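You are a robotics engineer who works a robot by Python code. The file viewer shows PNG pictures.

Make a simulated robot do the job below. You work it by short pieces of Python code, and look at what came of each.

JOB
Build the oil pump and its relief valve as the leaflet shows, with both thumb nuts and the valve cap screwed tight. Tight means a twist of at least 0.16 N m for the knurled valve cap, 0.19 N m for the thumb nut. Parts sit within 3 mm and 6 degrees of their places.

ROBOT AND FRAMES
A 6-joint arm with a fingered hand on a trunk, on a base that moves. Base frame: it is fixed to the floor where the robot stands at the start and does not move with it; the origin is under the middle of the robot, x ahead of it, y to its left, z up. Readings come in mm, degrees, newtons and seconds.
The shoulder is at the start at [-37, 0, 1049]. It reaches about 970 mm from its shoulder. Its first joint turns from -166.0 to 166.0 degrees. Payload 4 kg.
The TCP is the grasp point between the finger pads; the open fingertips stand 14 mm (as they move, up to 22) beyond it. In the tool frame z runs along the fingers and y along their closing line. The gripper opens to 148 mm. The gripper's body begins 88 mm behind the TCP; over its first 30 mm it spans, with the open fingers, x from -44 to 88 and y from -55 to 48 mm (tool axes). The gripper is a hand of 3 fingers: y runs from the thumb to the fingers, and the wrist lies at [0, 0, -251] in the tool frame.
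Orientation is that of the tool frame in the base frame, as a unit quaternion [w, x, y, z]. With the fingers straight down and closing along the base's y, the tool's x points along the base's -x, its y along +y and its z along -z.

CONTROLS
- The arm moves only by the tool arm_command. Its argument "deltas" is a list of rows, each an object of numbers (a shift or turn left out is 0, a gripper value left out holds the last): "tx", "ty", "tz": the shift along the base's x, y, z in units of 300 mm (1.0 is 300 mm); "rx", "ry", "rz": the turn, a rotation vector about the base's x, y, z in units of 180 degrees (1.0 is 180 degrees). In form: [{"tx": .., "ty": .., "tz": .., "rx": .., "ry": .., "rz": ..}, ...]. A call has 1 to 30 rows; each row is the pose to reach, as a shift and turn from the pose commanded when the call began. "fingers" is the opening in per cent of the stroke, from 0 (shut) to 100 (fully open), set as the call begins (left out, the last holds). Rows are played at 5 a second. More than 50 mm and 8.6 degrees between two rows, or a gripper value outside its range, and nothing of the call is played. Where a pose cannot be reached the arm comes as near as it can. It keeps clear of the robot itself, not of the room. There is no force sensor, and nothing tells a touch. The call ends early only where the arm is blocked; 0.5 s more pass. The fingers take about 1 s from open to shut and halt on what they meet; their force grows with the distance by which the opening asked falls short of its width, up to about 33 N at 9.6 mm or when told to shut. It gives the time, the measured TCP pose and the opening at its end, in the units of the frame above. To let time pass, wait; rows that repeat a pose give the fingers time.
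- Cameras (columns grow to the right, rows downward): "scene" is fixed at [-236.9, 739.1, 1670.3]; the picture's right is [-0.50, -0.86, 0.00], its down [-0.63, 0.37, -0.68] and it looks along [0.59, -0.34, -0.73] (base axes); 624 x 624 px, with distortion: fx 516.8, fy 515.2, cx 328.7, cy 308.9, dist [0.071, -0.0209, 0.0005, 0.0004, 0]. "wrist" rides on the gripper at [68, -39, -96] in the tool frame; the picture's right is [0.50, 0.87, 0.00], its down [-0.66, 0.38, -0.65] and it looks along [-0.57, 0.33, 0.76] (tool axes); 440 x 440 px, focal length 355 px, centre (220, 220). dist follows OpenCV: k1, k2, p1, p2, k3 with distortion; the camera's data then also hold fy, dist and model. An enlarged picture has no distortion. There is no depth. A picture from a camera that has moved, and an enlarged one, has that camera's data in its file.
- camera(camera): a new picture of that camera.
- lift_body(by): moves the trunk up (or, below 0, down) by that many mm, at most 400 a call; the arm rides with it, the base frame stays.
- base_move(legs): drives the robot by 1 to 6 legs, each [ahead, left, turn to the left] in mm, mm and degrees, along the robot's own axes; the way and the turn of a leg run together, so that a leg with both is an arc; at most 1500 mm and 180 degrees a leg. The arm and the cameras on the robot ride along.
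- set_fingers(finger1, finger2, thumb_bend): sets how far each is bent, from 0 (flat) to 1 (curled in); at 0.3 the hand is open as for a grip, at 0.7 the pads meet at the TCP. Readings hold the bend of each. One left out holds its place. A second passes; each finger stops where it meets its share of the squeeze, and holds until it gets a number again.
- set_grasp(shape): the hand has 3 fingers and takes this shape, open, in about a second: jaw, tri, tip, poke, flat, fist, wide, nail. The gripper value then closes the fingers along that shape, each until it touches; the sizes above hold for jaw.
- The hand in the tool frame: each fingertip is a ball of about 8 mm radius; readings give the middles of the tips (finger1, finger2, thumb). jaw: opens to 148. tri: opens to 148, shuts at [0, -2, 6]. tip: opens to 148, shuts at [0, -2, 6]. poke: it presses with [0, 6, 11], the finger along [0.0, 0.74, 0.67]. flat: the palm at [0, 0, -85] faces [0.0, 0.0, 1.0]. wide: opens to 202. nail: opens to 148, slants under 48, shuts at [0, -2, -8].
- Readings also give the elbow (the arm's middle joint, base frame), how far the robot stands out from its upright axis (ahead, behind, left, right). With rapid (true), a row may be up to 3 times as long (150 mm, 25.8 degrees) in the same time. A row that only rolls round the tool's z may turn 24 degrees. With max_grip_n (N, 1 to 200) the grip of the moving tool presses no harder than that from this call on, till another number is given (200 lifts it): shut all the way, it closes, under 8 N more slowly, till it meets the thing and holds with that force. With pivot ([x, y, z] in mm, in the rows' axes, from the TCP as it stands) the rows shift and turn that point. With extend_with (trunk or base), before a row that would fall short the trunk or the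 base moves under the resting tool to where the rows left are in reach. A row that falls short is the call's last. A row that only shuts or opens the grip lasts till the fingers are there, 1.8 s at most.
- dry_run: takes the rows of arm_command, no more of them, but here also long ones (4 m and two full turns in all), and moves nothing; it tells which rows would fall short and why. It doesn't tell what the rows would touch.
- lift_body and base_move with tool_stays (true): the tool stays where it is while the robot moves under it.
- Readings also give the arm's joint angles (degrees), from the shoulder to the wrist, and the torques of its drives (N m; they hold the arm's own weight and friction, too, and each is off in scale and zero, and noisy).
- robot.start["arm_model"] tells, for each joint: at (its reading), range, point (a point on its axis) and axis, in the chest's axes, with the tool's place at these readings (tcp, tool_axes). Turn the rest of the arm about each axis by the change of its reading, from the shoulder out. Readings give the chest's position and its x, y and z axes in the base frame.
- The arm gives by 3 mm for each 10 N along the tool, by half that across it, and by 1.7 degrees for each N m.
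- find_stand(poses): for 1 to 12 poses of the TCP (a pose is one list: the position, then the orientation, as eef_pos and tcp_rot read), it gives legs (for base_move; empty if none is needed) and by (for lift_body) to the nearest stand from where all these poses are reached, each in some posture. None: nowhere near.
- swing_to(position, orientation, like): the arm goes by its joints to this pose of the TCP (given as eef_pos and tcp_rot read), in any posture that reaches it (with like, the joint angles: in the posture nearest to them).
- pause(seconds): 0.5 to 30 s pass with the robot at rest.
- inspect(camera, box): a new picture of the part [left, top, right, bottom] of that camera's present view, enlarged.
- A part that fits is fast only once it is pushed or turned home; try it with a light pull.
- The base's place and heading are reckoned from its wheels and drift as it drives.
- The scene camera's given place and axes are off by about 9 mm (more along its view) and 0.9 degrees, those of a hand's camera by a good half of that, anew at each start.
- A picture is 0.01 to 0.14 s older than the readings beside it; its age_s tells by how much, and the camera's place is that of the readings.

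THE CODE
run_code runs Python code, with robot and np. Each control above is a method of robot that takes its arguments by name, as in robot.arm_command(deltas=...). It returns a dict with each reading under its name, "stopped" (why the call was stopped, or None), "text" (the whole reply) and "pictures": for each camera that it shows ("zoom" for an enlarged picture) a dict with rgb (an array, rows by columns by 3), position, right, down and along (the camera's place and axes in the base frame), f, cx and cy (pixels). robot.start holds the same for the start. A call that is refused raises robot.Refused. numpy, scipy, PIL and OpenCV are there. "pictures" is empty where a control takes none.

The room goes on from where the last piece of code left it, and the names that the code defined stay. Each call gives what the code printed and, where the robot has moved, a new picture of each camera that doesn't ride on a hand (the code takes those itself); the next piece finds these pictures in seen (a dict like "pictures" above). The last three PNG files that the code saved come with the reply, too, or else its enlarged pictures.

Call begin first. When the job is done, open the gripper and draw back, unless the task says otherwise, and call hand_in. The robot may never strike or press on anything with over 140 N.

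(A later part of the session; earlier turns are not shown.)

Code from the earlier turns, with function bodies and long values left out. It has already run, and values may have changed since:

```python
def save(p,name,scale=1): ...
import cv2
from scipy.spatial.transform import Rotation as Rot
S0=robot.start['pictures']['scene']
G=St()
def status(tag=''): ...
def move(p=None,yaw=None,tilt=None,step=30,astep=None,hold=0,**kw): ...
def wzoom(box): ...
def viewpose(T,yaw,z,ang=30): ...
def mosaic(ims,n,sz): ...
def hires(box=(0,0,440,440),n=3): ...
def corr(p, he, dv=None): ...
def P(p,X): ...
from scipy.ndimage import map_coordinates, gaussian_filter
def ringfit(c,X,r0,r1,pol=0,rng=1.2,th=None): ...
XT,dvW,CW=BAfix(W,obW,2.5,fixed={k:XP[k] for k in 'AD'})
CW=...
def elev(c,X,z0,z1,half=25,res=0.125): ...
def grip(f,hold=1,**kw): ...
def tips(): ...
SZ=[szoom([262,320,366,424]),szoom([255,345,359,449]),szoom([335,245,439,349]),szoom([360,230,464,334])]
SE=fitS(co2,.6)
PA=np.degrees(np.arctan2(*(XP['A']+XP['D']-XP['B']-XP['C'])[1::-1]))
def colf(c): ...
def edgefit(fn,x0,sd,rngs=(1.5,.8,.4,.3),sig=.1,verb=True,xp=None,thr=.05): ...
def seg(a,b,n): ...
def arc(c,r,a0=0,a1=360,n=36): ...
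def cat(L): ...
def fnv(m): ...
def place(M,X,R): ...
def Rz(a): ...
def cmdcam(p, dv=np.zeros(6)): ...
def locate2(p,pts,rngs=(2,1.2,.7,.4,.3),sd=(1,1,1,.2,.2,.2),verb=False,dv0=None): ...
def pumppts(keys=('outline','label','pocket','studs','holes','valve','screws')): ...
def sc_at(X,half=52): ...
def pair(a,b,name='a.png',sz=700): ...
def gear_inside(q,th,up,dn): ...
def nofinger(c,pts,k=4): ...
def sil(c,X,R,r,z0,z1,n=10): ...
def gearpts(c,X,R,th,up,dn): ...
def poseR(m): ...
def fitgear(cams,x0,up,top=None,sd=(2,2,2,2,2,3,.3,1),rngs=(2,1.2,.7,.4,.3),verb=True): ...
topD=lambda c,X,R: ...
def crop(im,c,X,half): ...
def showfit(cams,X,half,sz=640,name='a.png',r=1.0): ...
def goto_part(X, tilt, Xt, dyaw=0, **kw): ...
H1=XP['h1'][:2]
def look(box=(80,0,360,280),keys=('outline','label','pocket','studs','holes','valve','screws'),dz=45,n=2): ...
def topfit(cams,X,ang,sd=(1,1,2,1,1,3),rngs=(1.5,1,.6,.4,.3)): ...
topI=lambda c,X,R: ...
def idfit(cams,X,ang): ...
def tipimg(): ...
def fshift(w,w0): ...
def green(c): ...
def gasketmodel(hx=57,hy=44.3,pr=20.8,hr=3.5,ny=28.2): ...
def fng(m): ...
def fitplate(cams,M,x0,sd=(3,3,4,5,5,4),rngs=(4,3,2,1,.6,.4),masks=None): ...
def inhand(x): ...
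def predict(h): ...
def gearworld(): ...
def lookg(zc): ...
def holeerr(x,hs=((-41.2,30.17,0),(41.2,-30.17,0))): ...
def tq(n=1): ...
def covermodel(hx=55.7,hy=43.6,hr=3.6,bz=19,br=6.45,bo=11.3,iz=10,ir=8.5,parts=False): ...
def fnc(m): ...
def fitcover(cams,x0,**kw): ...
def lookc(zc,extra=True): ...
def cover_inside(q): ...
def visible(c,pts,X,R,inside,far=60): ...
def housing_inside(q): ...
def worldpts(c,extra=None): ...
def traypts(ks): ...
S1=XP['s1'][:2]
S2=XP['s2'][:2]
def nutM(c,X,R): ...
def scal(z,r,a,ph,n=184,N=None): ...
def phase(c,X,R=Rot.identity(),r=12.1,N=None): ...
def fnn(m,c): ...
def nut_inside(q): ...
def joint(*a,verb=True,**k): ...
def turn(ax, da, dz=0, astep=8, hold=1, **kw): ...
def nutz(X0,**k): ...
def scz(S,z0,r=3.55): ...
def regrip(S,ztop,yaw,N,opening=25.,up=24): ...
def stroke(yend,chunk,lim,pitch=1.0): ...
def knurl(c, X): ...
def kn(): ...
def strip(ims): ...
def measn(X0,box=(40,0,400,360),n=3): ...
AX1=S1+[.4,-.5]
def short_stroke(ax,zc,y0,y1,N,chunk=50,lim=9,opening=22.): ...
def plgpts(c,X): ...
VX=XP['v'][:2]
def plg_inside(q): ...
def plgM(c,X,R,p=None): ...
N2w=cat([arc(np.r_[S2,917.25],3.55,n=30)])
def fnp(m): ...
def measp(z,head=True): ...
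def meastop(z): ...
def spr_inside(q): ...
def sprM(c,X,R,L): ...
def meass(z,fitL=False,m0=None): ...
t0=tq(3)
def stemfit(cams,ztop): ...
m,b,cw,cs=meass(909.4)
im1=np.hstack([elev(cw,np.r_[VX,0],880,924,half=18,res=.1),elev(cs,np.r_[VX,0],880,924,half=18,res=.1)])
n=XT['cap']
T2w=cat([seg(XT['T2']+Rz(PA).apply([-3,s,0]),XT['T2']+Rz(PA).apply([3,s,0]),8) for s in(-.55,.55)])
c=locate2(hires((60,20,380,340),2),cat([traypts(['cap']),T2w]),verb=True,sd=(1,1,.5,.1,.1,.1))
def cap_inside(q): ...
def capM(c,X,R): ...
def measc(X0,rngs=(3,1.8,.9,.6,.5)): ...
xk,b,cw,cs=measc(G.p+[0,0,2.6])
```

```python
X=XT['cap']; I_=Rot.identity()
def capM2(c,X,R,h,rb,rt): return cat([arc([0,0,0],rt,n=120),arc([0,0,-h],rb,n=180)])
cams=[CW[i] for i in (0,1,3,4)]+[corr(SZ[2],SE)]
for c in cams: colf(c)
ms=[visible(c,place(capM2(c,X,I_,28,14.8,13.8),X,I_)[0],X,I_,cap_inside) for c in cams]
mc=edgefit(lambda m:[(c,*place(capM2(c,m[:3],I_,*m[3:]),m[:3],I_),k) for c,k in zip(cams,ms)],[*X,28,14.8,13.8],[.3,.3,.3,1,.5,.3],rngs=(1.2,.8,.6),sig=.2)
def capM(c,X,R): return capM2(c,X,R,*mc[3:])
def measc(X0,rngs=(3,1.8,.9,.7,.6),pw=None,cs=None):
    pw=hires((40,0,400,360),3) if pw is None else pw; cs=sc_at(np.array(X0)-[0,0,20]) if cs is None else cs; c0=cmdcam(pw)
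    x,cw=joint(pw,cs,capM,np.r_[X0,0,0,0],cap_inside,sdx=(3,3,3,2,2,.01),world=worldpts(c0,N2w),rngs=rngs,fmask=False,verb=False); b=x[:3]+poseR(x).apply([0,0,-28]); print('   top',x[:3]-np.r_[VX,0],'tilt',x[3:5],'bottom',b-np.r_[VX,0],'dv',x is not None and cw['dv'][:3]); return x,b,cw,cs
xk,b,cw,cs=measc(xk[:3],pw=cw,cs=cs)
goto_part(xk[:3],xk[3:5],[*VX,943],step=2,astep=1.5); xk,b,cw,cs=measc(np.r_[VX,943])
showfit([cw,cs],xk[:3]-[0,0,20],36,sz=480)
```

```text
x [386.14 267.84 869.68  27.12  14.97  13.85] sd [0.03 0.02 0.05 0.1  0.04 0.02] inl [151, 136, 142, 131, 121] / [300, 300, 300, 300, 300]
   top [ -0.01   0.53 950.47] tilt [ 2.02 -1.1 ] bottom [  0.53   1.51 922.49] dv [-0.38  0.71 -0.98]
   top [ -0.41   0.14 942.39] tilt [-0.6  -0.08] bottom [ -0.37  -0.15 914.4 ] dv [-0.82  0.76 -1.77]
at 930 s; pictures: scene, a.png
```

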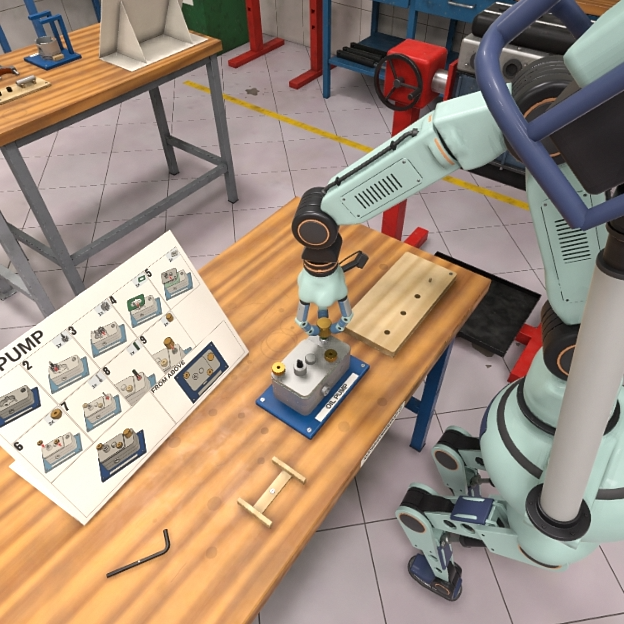

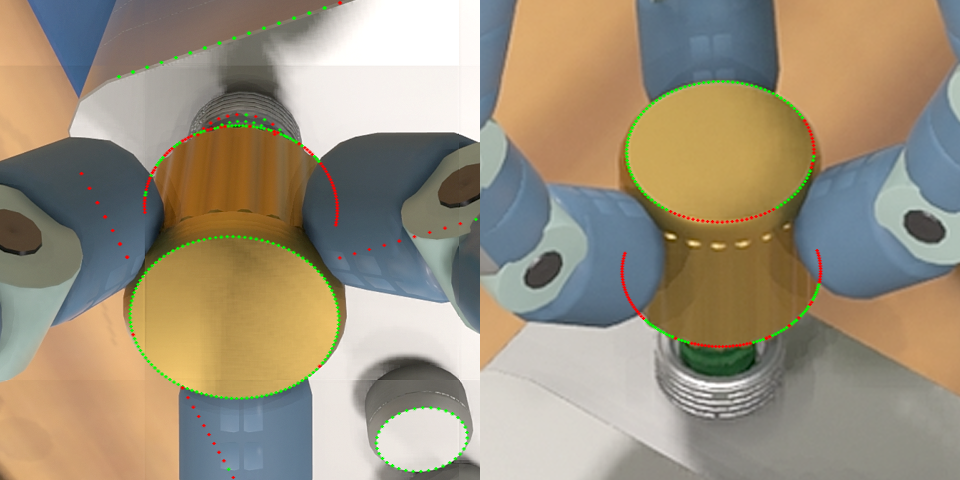

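```python
t0=tq(4); 
for z in (935,930,927.5,925.5,924,922.5,921,919.5):
    e=np.clip(VX-b[:2],-.5,.5)*.7
    move(G.p+[e[0],e[1],z-xk[2]],step=1.3,hold=2); t=tq(3)-t0; print(z,G.p,t[[0,1,3,5]],tips()[:,2],'r %.1f'%np.hypot(tips()[:,0],tips()[:,1]).mean())
    xk,b,cw,cs=measc(np.r_[VX,z])
    if xk[2]-z>1.0 or t[1]>.9 or t[3]>1.0: break
showfit([cw,cs],xk[:3]-[0,0,18],36,sz=440)
```

```text
935 [333.41 408.81 933.16] [-0.15 -0.09  0.18  0.02] [6.  4.7 6.3] r 20.0
   top [ -0.51  -0.25 936.06] tilt [-0.73 -0.15] bottom [ -0.44  -0.61 908.06] dv [-1.19  0.35 -0.86]
at 934 s; pictures: scene, a.png
```

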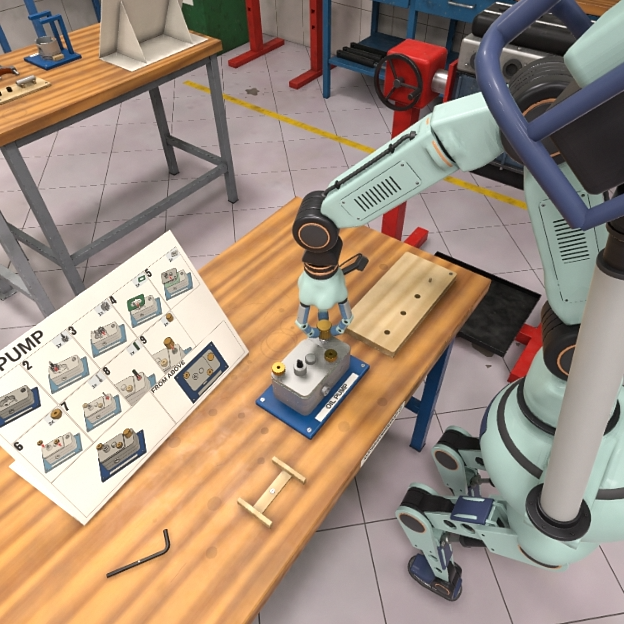

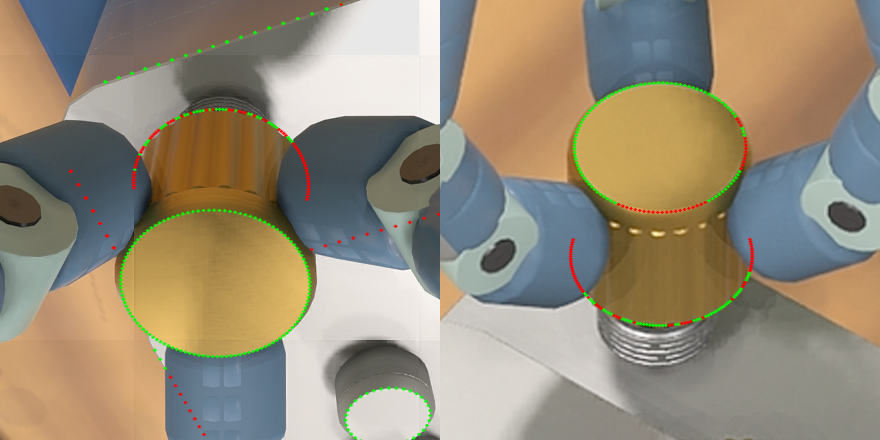

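```python
for z in (930.5,927.5,925.5,924,922.5,921,919.5):
    e=np.clip(VX-b[:2],-.5,.5)*.8
    move(G.p+[e[0],e[1],z-xk[2]],step=1.3,hold=2); t=tq(3)-t0; print(z,G.p,t[[0,1,3,5]],tips()[:,2],'r %.1f'%np.hypot(tips()[:,0],tips()[:,1]).mean())
    xk,b,cw,cs=measc(np.r_[VX,z])
    if xk[2]-z>1.5 or t[1]>.8 or t[3]>1.0: break
showfit([cw,cs],xk[:3]-[0,0,18],36,sz=440)
```

```text
930.5 [333.76 409.21 927.6 ] [-0.12 -0.31  0.14 -0.02] [6.  4.7 6.3] r 20.0
   top [  0.34   0.25 930.21] tilt [-0.69 -0.04] bottom [  0.36  -0.09 902.21] dv [-0.64  0.45 -1.16]
927.5 [333.48 409.28 924.89] [-0.   -0.36  0.19 -0.01] [6.  4.7 6.3] r 20.0
   top [  0.51   0.47 927.67] tilt [-0.7  -0.21] bottom [  0.62   0.13 899.67] dv [-0.19  0.58 -0.97]
925.5 [333.08 409.18 922.72] [-0.26 -0.07  0.19  0.03] [6.  4.7 4.9] r 20.1
   top [  0.09   0.2  925.24] tilt [-0.65 -0.71] bottom [  0.44  -0.12 897.25] dv [ 0.03 -0.04 -0.99]
924 [332.73 409.27 921.48] [-0.4  -0.66  0.18 -0.02] [6.  4.7 4.9] r 20.1
   top [ -0.17   0.05 923.96] tilt [ 0.01 -0.47] bottom [  0.06   0.05 895.96] dv [-0.2  -0.05 -1.09]
922.5 [332.68 409.23 920.02] [-0.16  1.33  0.74  0.01] [6.  4.7 4.9] r 20.1
   top [ -0.15   0.02 923.92] tilt [-0.05 -0.4 ] bottom [  0.05   0.   895.92] dv [-0.1  -0.08 -0.12]
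at 944 s; pictures: scene, a.png
```

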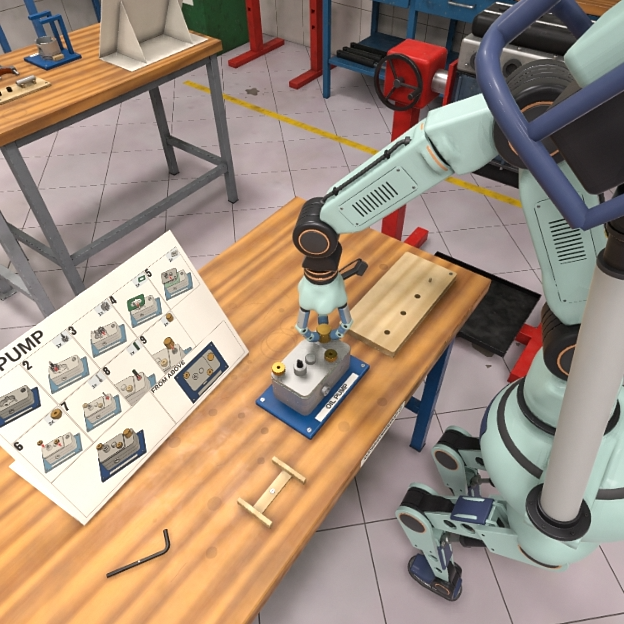

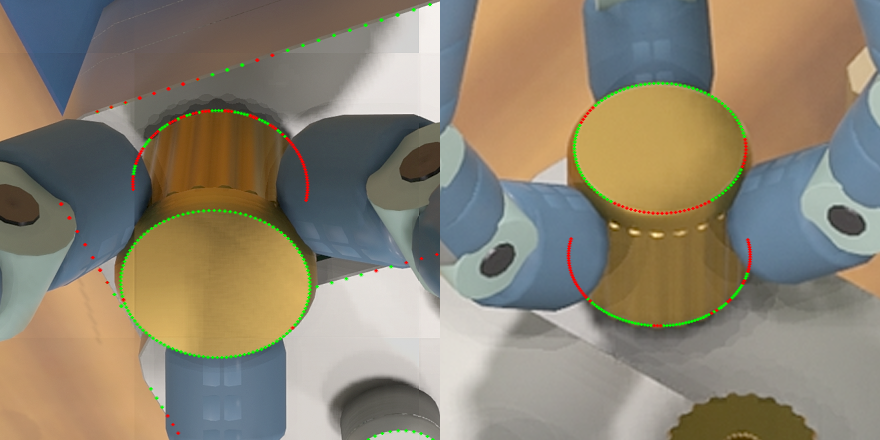

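```python
def capz(z0):
    cs=sc_at(np.r_[VX,z0-12]); m=edgefit(lambda m:[(cs,*arc([VX[0],VX[1],m[0]],13.85,n=120))],[z0],[2],rngs=(1.5,.8,.5),verb=False); return m[0],int((abs(G.fit[2][0])<.2).sum()),cs
print(capz(923.9)[:2])
AXV=VX+[.3,-.1]
for k in range(3):
    turn(AXV,-40,dz=-.17,hold=0); print(G.yaw,tq(3),'r %.1f'%np.hypot(tips()[:,0],tips()[:,1]).mean())
z=capz(923.5); print(z[:2]); save(z[2],'a.png',.7)
```

```text
(np.float64(923.7885143032286), 78)
26 [ -1.15 -16.27  -0.2   -4.03   0.03  -0.25   0.07] r 20.1
-14 [ -1.19 -15.78  -0.13  -4.26  -0.01  -0.47   0.1 ] r 19.5
-54 [ -0.75 -15.76  -0.32  -3.55  -0.08  -0.02   0.06] r 20.2
(np.float64(923.2762721828188), 71)
at 951 s; pictures: scene, a.png
```

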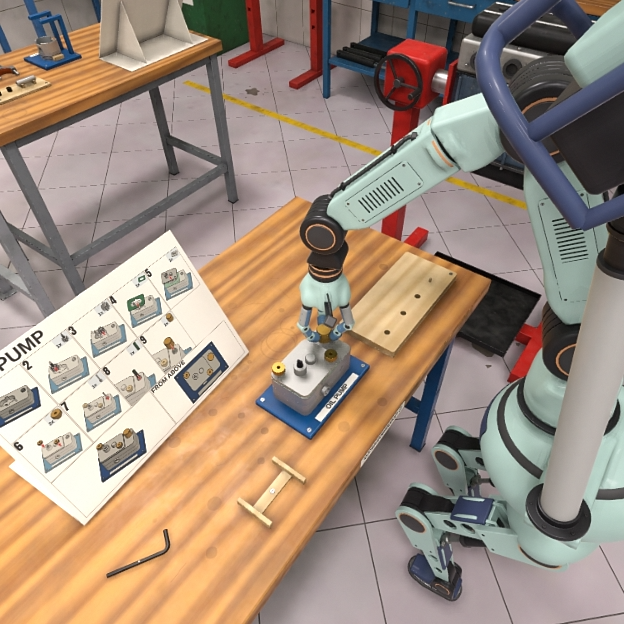

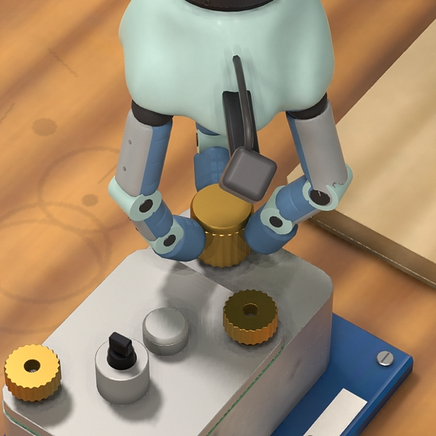

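```python
zt=z[0]
grip(27,hold=2); move([*AXV,G.p[2]+22],tilt=[0,0,0],step=10); turn(G.p,106-G.yaw,astep=20,hold=0); move([*AXV,zt-2.3],step=8,hold=1)
out=[]
for k in range(20):
    log,r=short_stroke(AXV,zt-2.3,106,40,9,chunk=66 if zt>919.6 else 22,lim=.18,opening=27.); zt-=64/360*1.5; out.append((log,round(float(r),1)))
    if log[-1]>.15:
        t=tq(4)[6]; out.append(round(float(t),3))
        if t>.14: break
    if k%4==3:
        grip(27,hold=1); turn(G.p,66-G.yaw,astep=20,hold=1); z=capz(zt); print(k,round(zt,2),z[:2])
        if abs(z[0]-zt)>.5: break
        zt=z[0]
print(out); status()
grip(27,hold=1); turn(G.p,66-G.yaw,astep=20,hold=1); z=capz(zt); print(zt,z[:2]); zt=z[0]; save(z[2],'a.png',.7)
```

```text
3 922.21 (np.float64(922.2801311899912), 77)
7 921.21 (np.float64(921.1827403173728), 74)
11 920.12 (np.float64(920.2188903570598), 72)
[([0.06], 19.7), ([0.06], 20.6), ([0.13], 20.4), ([0.04], 20.7), ([0.06], 20.2), ([0.1], 20.6), ([0.02], 19.5), ([0.12], 19.4), ([0.09], 20.6), ([0.06], 20.9), ([0.08], 20.6), ([0.15], 20.8), ([0.06], 20.6), ([0.0], 19.4), ([0.39], 20.0), 0.395]
 t 1055.3 pos [333.  408.8 916. ] err [-0.5  -0.42 -1.2 ] yaw 40.5 rerr [-0.28 -0.23  0.5 ] w 23.4 q7 -81.5 
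919.4188903570598 (np.float64(919.4386501512711), 78)
at 1057 s; pictures: scene, a.png
```

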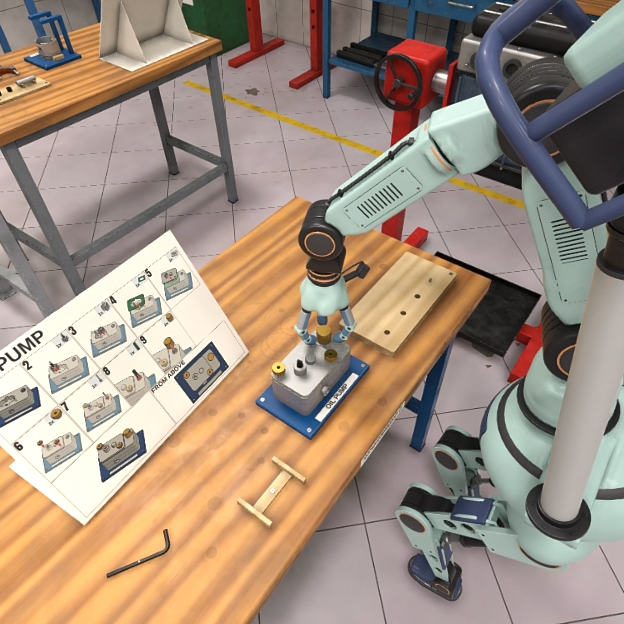

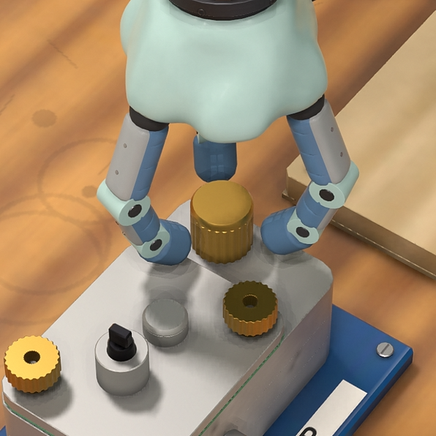

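```python
turn(G.p,90-G.yaw,astep=20,hold=1); print('free',tq(6)[6]); grip(0,hold=3,max_grip_n=9); print('held',tq(4)[6],tips().ravel())
kc=lambda: wzoom([150,110,260,220]); ims=[kc()]
while G.yaw>50:
    turn(G.p,-3,hold=1); t=tq(6); print('%.0f'%G.yaw,t[6].round(3),t[[0,1,5]],'r %.1f'%np.hypot(tips()[:,0],tips()[:,1]).mean()); ims.append(kc())
    if t[6]>.29: break
turn(G.p,2,hold=1); grip(27,hold=2); turn(G.p,66-G.yaw,astep=20,hold=1); z=capz(zt); print(z[:2])
strip(ims[:8])
```

```text
free 0.07166666666666667
held -0.0025 [ 17.1  10.4   5.5 -17.7  10.    6.1   0.1 -19.4   6.3]
87 0.058 [ -1.09 -17.12   0.31] r 20.1
84 0.16 [ -0.62 -17.92   0.86] r 20.4
81 0.297 [ -1.24 -18.44   0.1 ] r 20.3
(np.float64(919.4330574338544), 73)
at 1076 s; pictures: scene, a.png
```

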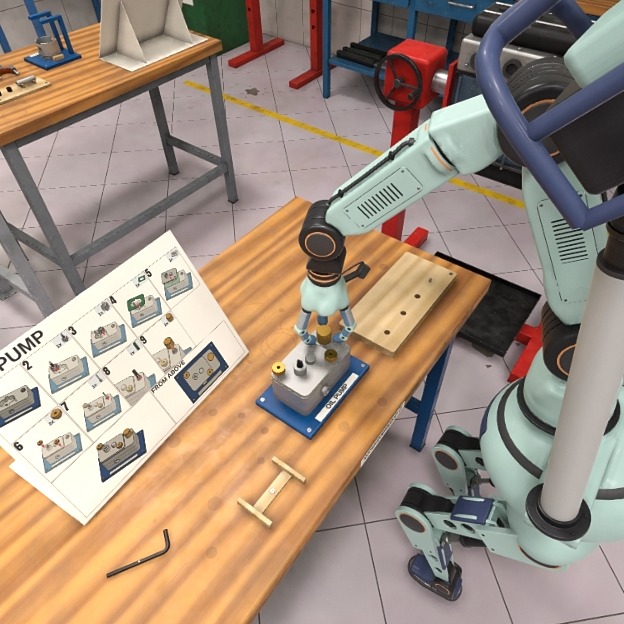

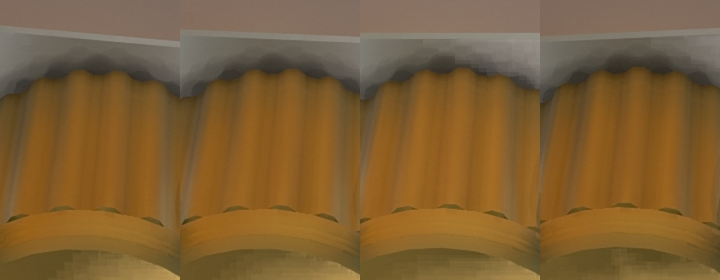

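```python
def kprof(S):
    p=wzoom([125,125,275,275]); p['cmd']=G.p.copy(); p['cR']=G.R; c=cmdcam(p,np.array([-.3,.3,-.9,0,0,0]))
    X,_,_=ringfit(c,np.r_[S,917.25],3.2,3.9,1,rng=2.4)
    t=np.radians(np.arange(0,360,.5)); ch=gaussian_filter(np.log(c['rgb'].astype(np.float32).mean(-1)+20),1); pr=[]
    for r_ in (11.7,11.95,12.2,3.4,3.55,3.7):
        uv=P(c,X+r_*np.stack([np.cos(t),np.sin(t),0*t],1))-.5; v=map_coordinates(ch,[uv[:,1],uv[:,0]],order=1); v=v-gaussian_filter(v,16,mode='wrap')
        if r_>5: v=v*nofinger(c,X+r_*np.stack([np.cos(t),np.sin(t),0*t],1),10)
        pr.append(np.clip(v,-.08,.08))
    return np.array(pr),c
def kshift(a,b):
    s=np.arange(-14,15); cc=[(a[:3]*np.roll(b[:3],-k,1)).sum() for k in s]; k=int(np.argmax(cc)); return s[k]*.5,round(float(cc[k]/np.sqrt((a[:3]**2).sum()*(b[:3]**2).sum())),2)
move(G.p+[0,0,45],step=12); move([*AX1,G.p[2]],yaw=58,fingers=22.); move([*AX1,917.9],step=10,hold=2); print('free',tq(6)[6])
a,c=kprof(S1); a0=a; F=np.abs(np.fft.rfft(a[:3],axis=1)).sum(0); print('N',np.argmax(F[12:60])+12); tot=0; ims=[c]
def step(tag):
    global a,tot
    t=tq(6)[6]; b,c=kprof(S1); d,q=kshift(a,b); tot+=d; a=b; ims.append(c); print(tag,'yaw %.0f twist %.3f nut turned %.1f (q %.2f) total %.1f'%(G.yaw,t,d,q,tot)); return t
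grip(0,hold=3,max_grip_n=14); step('held')
while G.yaw>14:
    turn(G.p,-3,hold=1)
    if step('')>.35: break
grip(22,hold=3); step('released')
strip([ims[0],ims[1],ims[len(ims)//2],ims[-2],ims[-1]])
```

```text
free 0.065
N 23
held yaw 58 twist 0.057 nut turned 0.0 (q 0.71) total 0.0
 yaw 55 twist 0.117 nut turned 0.0 (q 0.93) total 0.0
 yaw 52 twist 0.268 nut turned -1.0 (q 0.92) total -1.0
 yaw 49 twist 0.355 nut turned -1.5 (q 0.93) total -2.5
released yaw 49 twist 0.067 nut turned 1.5 (q 0.71) total -1.0
at 1100 s; pictures: scene, a.png
```

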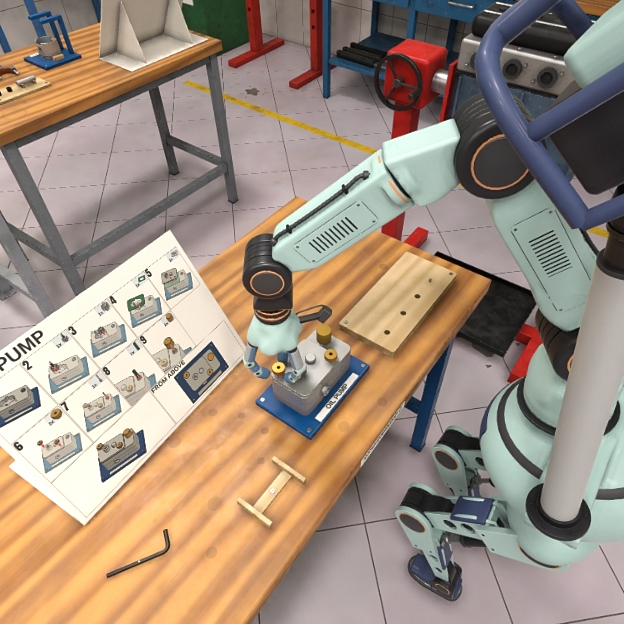

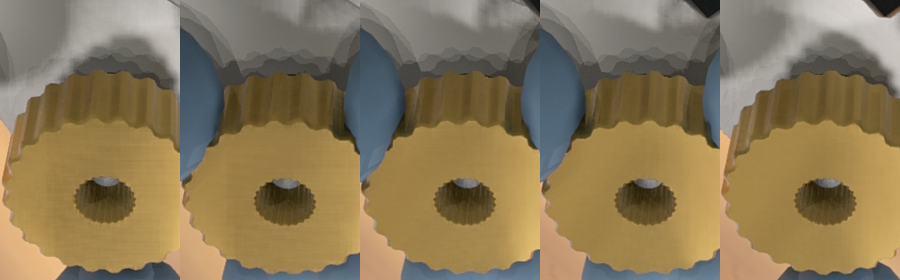

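```python
move(G.p+[0,0,70],step=12); p=viewpose([300,465,900],-10,1010,25); move(p,yaw=-10,fingers=100.,hold=2,max_grip_n=200)
pw=hires((0,0,440,440),3); cw=locate2(pw,worldpts(cmdcam(pw),N2w),verb=True)
move([450,200,1100],yaw=0,hold=2); status()
cs=sc_at([300,465,895],60)
for nme,X,r_ in (('nut s1',np.r_[S1,917.3],3.55),('nut s2',np.r_[S2,917.3],3.55),('cap',np.r_[VX,919.4],13.85),('boss',np.r_[H1,918.2],11.5)):
    m=edgefit(lambda m:[(c,*arc(m,r_,n=60)) for c in (cw,cs)],X,[1,1,1],rngs=(1.2,.7,.4),verb=False); print(nme,m-X)
fin=robot.camera(camera='scene')['pictures']['scene']
d=np.abs(cv2.GaussianBlur(fin['rgb'],(0,0),1).astype(int)-cv2.GaussianBlur(S0['rgb'],(0,0),1)).mean(-1)
print('change on leaflet, key, H rest:',d[330:480,20:200].mean().round(1),d[525:580,100:175].mean().round(1),d[460:525,240:305].mean().round(1))
pair(cs,cw['rgb'][:900,200:1100],sz=640)
```

```text
x [-0.78 -0.17 -1.   -0.22  0.06  0.03] sd [0.09 0.1  0.08 0.04 0.05 0.03] inl [282] / [630]
 t 1107.0 pos [ 448.8  197.6 1099.2] err [-1.2 -2.4 -0.8] yaw -0.1 rerr [ 0.   -0.11 -0.11] w 147.9 q7 -80.9 
nut s1 [-0.34  0.07  0.61]
nut s2 [-0.22  0.15  0.33]
cap [-0.6   0.37  0.75]
boss [-0.1  -0.55 -0.16]
change on leaflet, key, H rest: 2.8 0.7 1.1
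at 1107 s; pictures: scene, a.png
```

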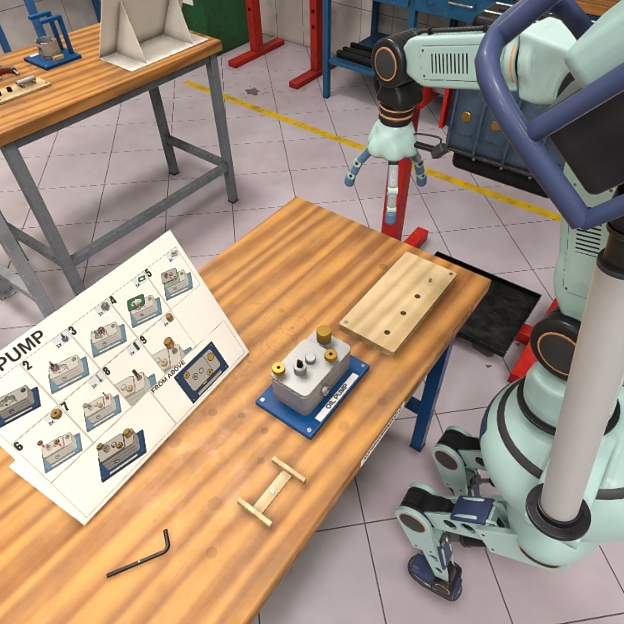

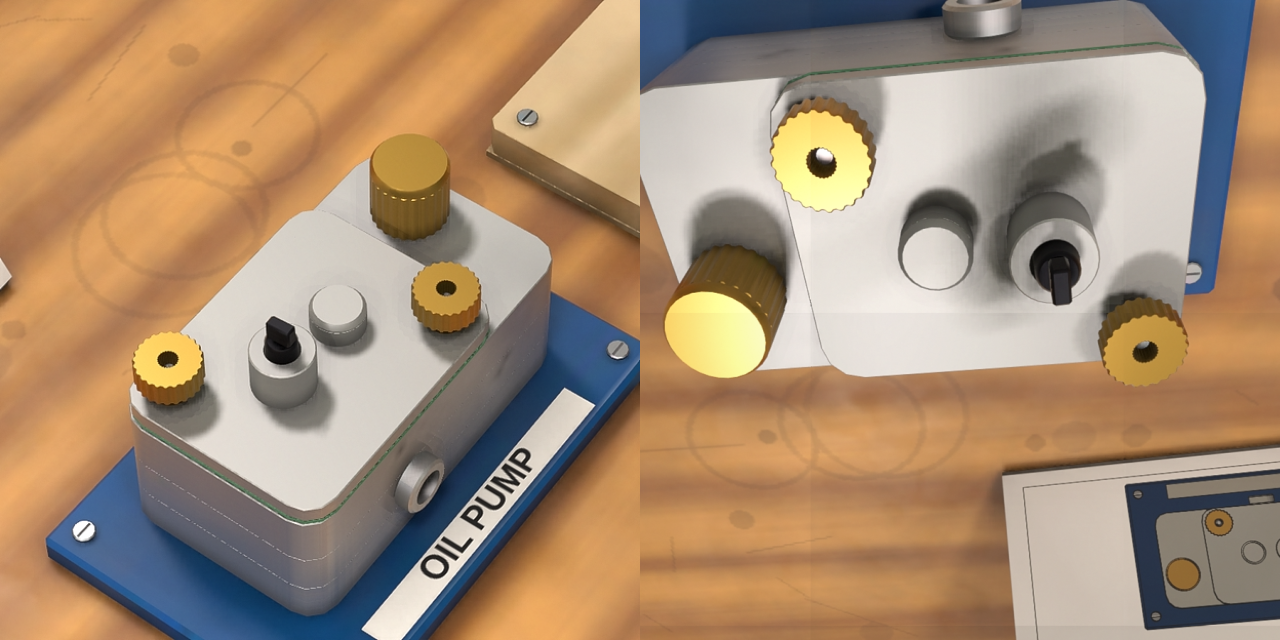

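Request:
hand_in()

```text
Handed in.
```

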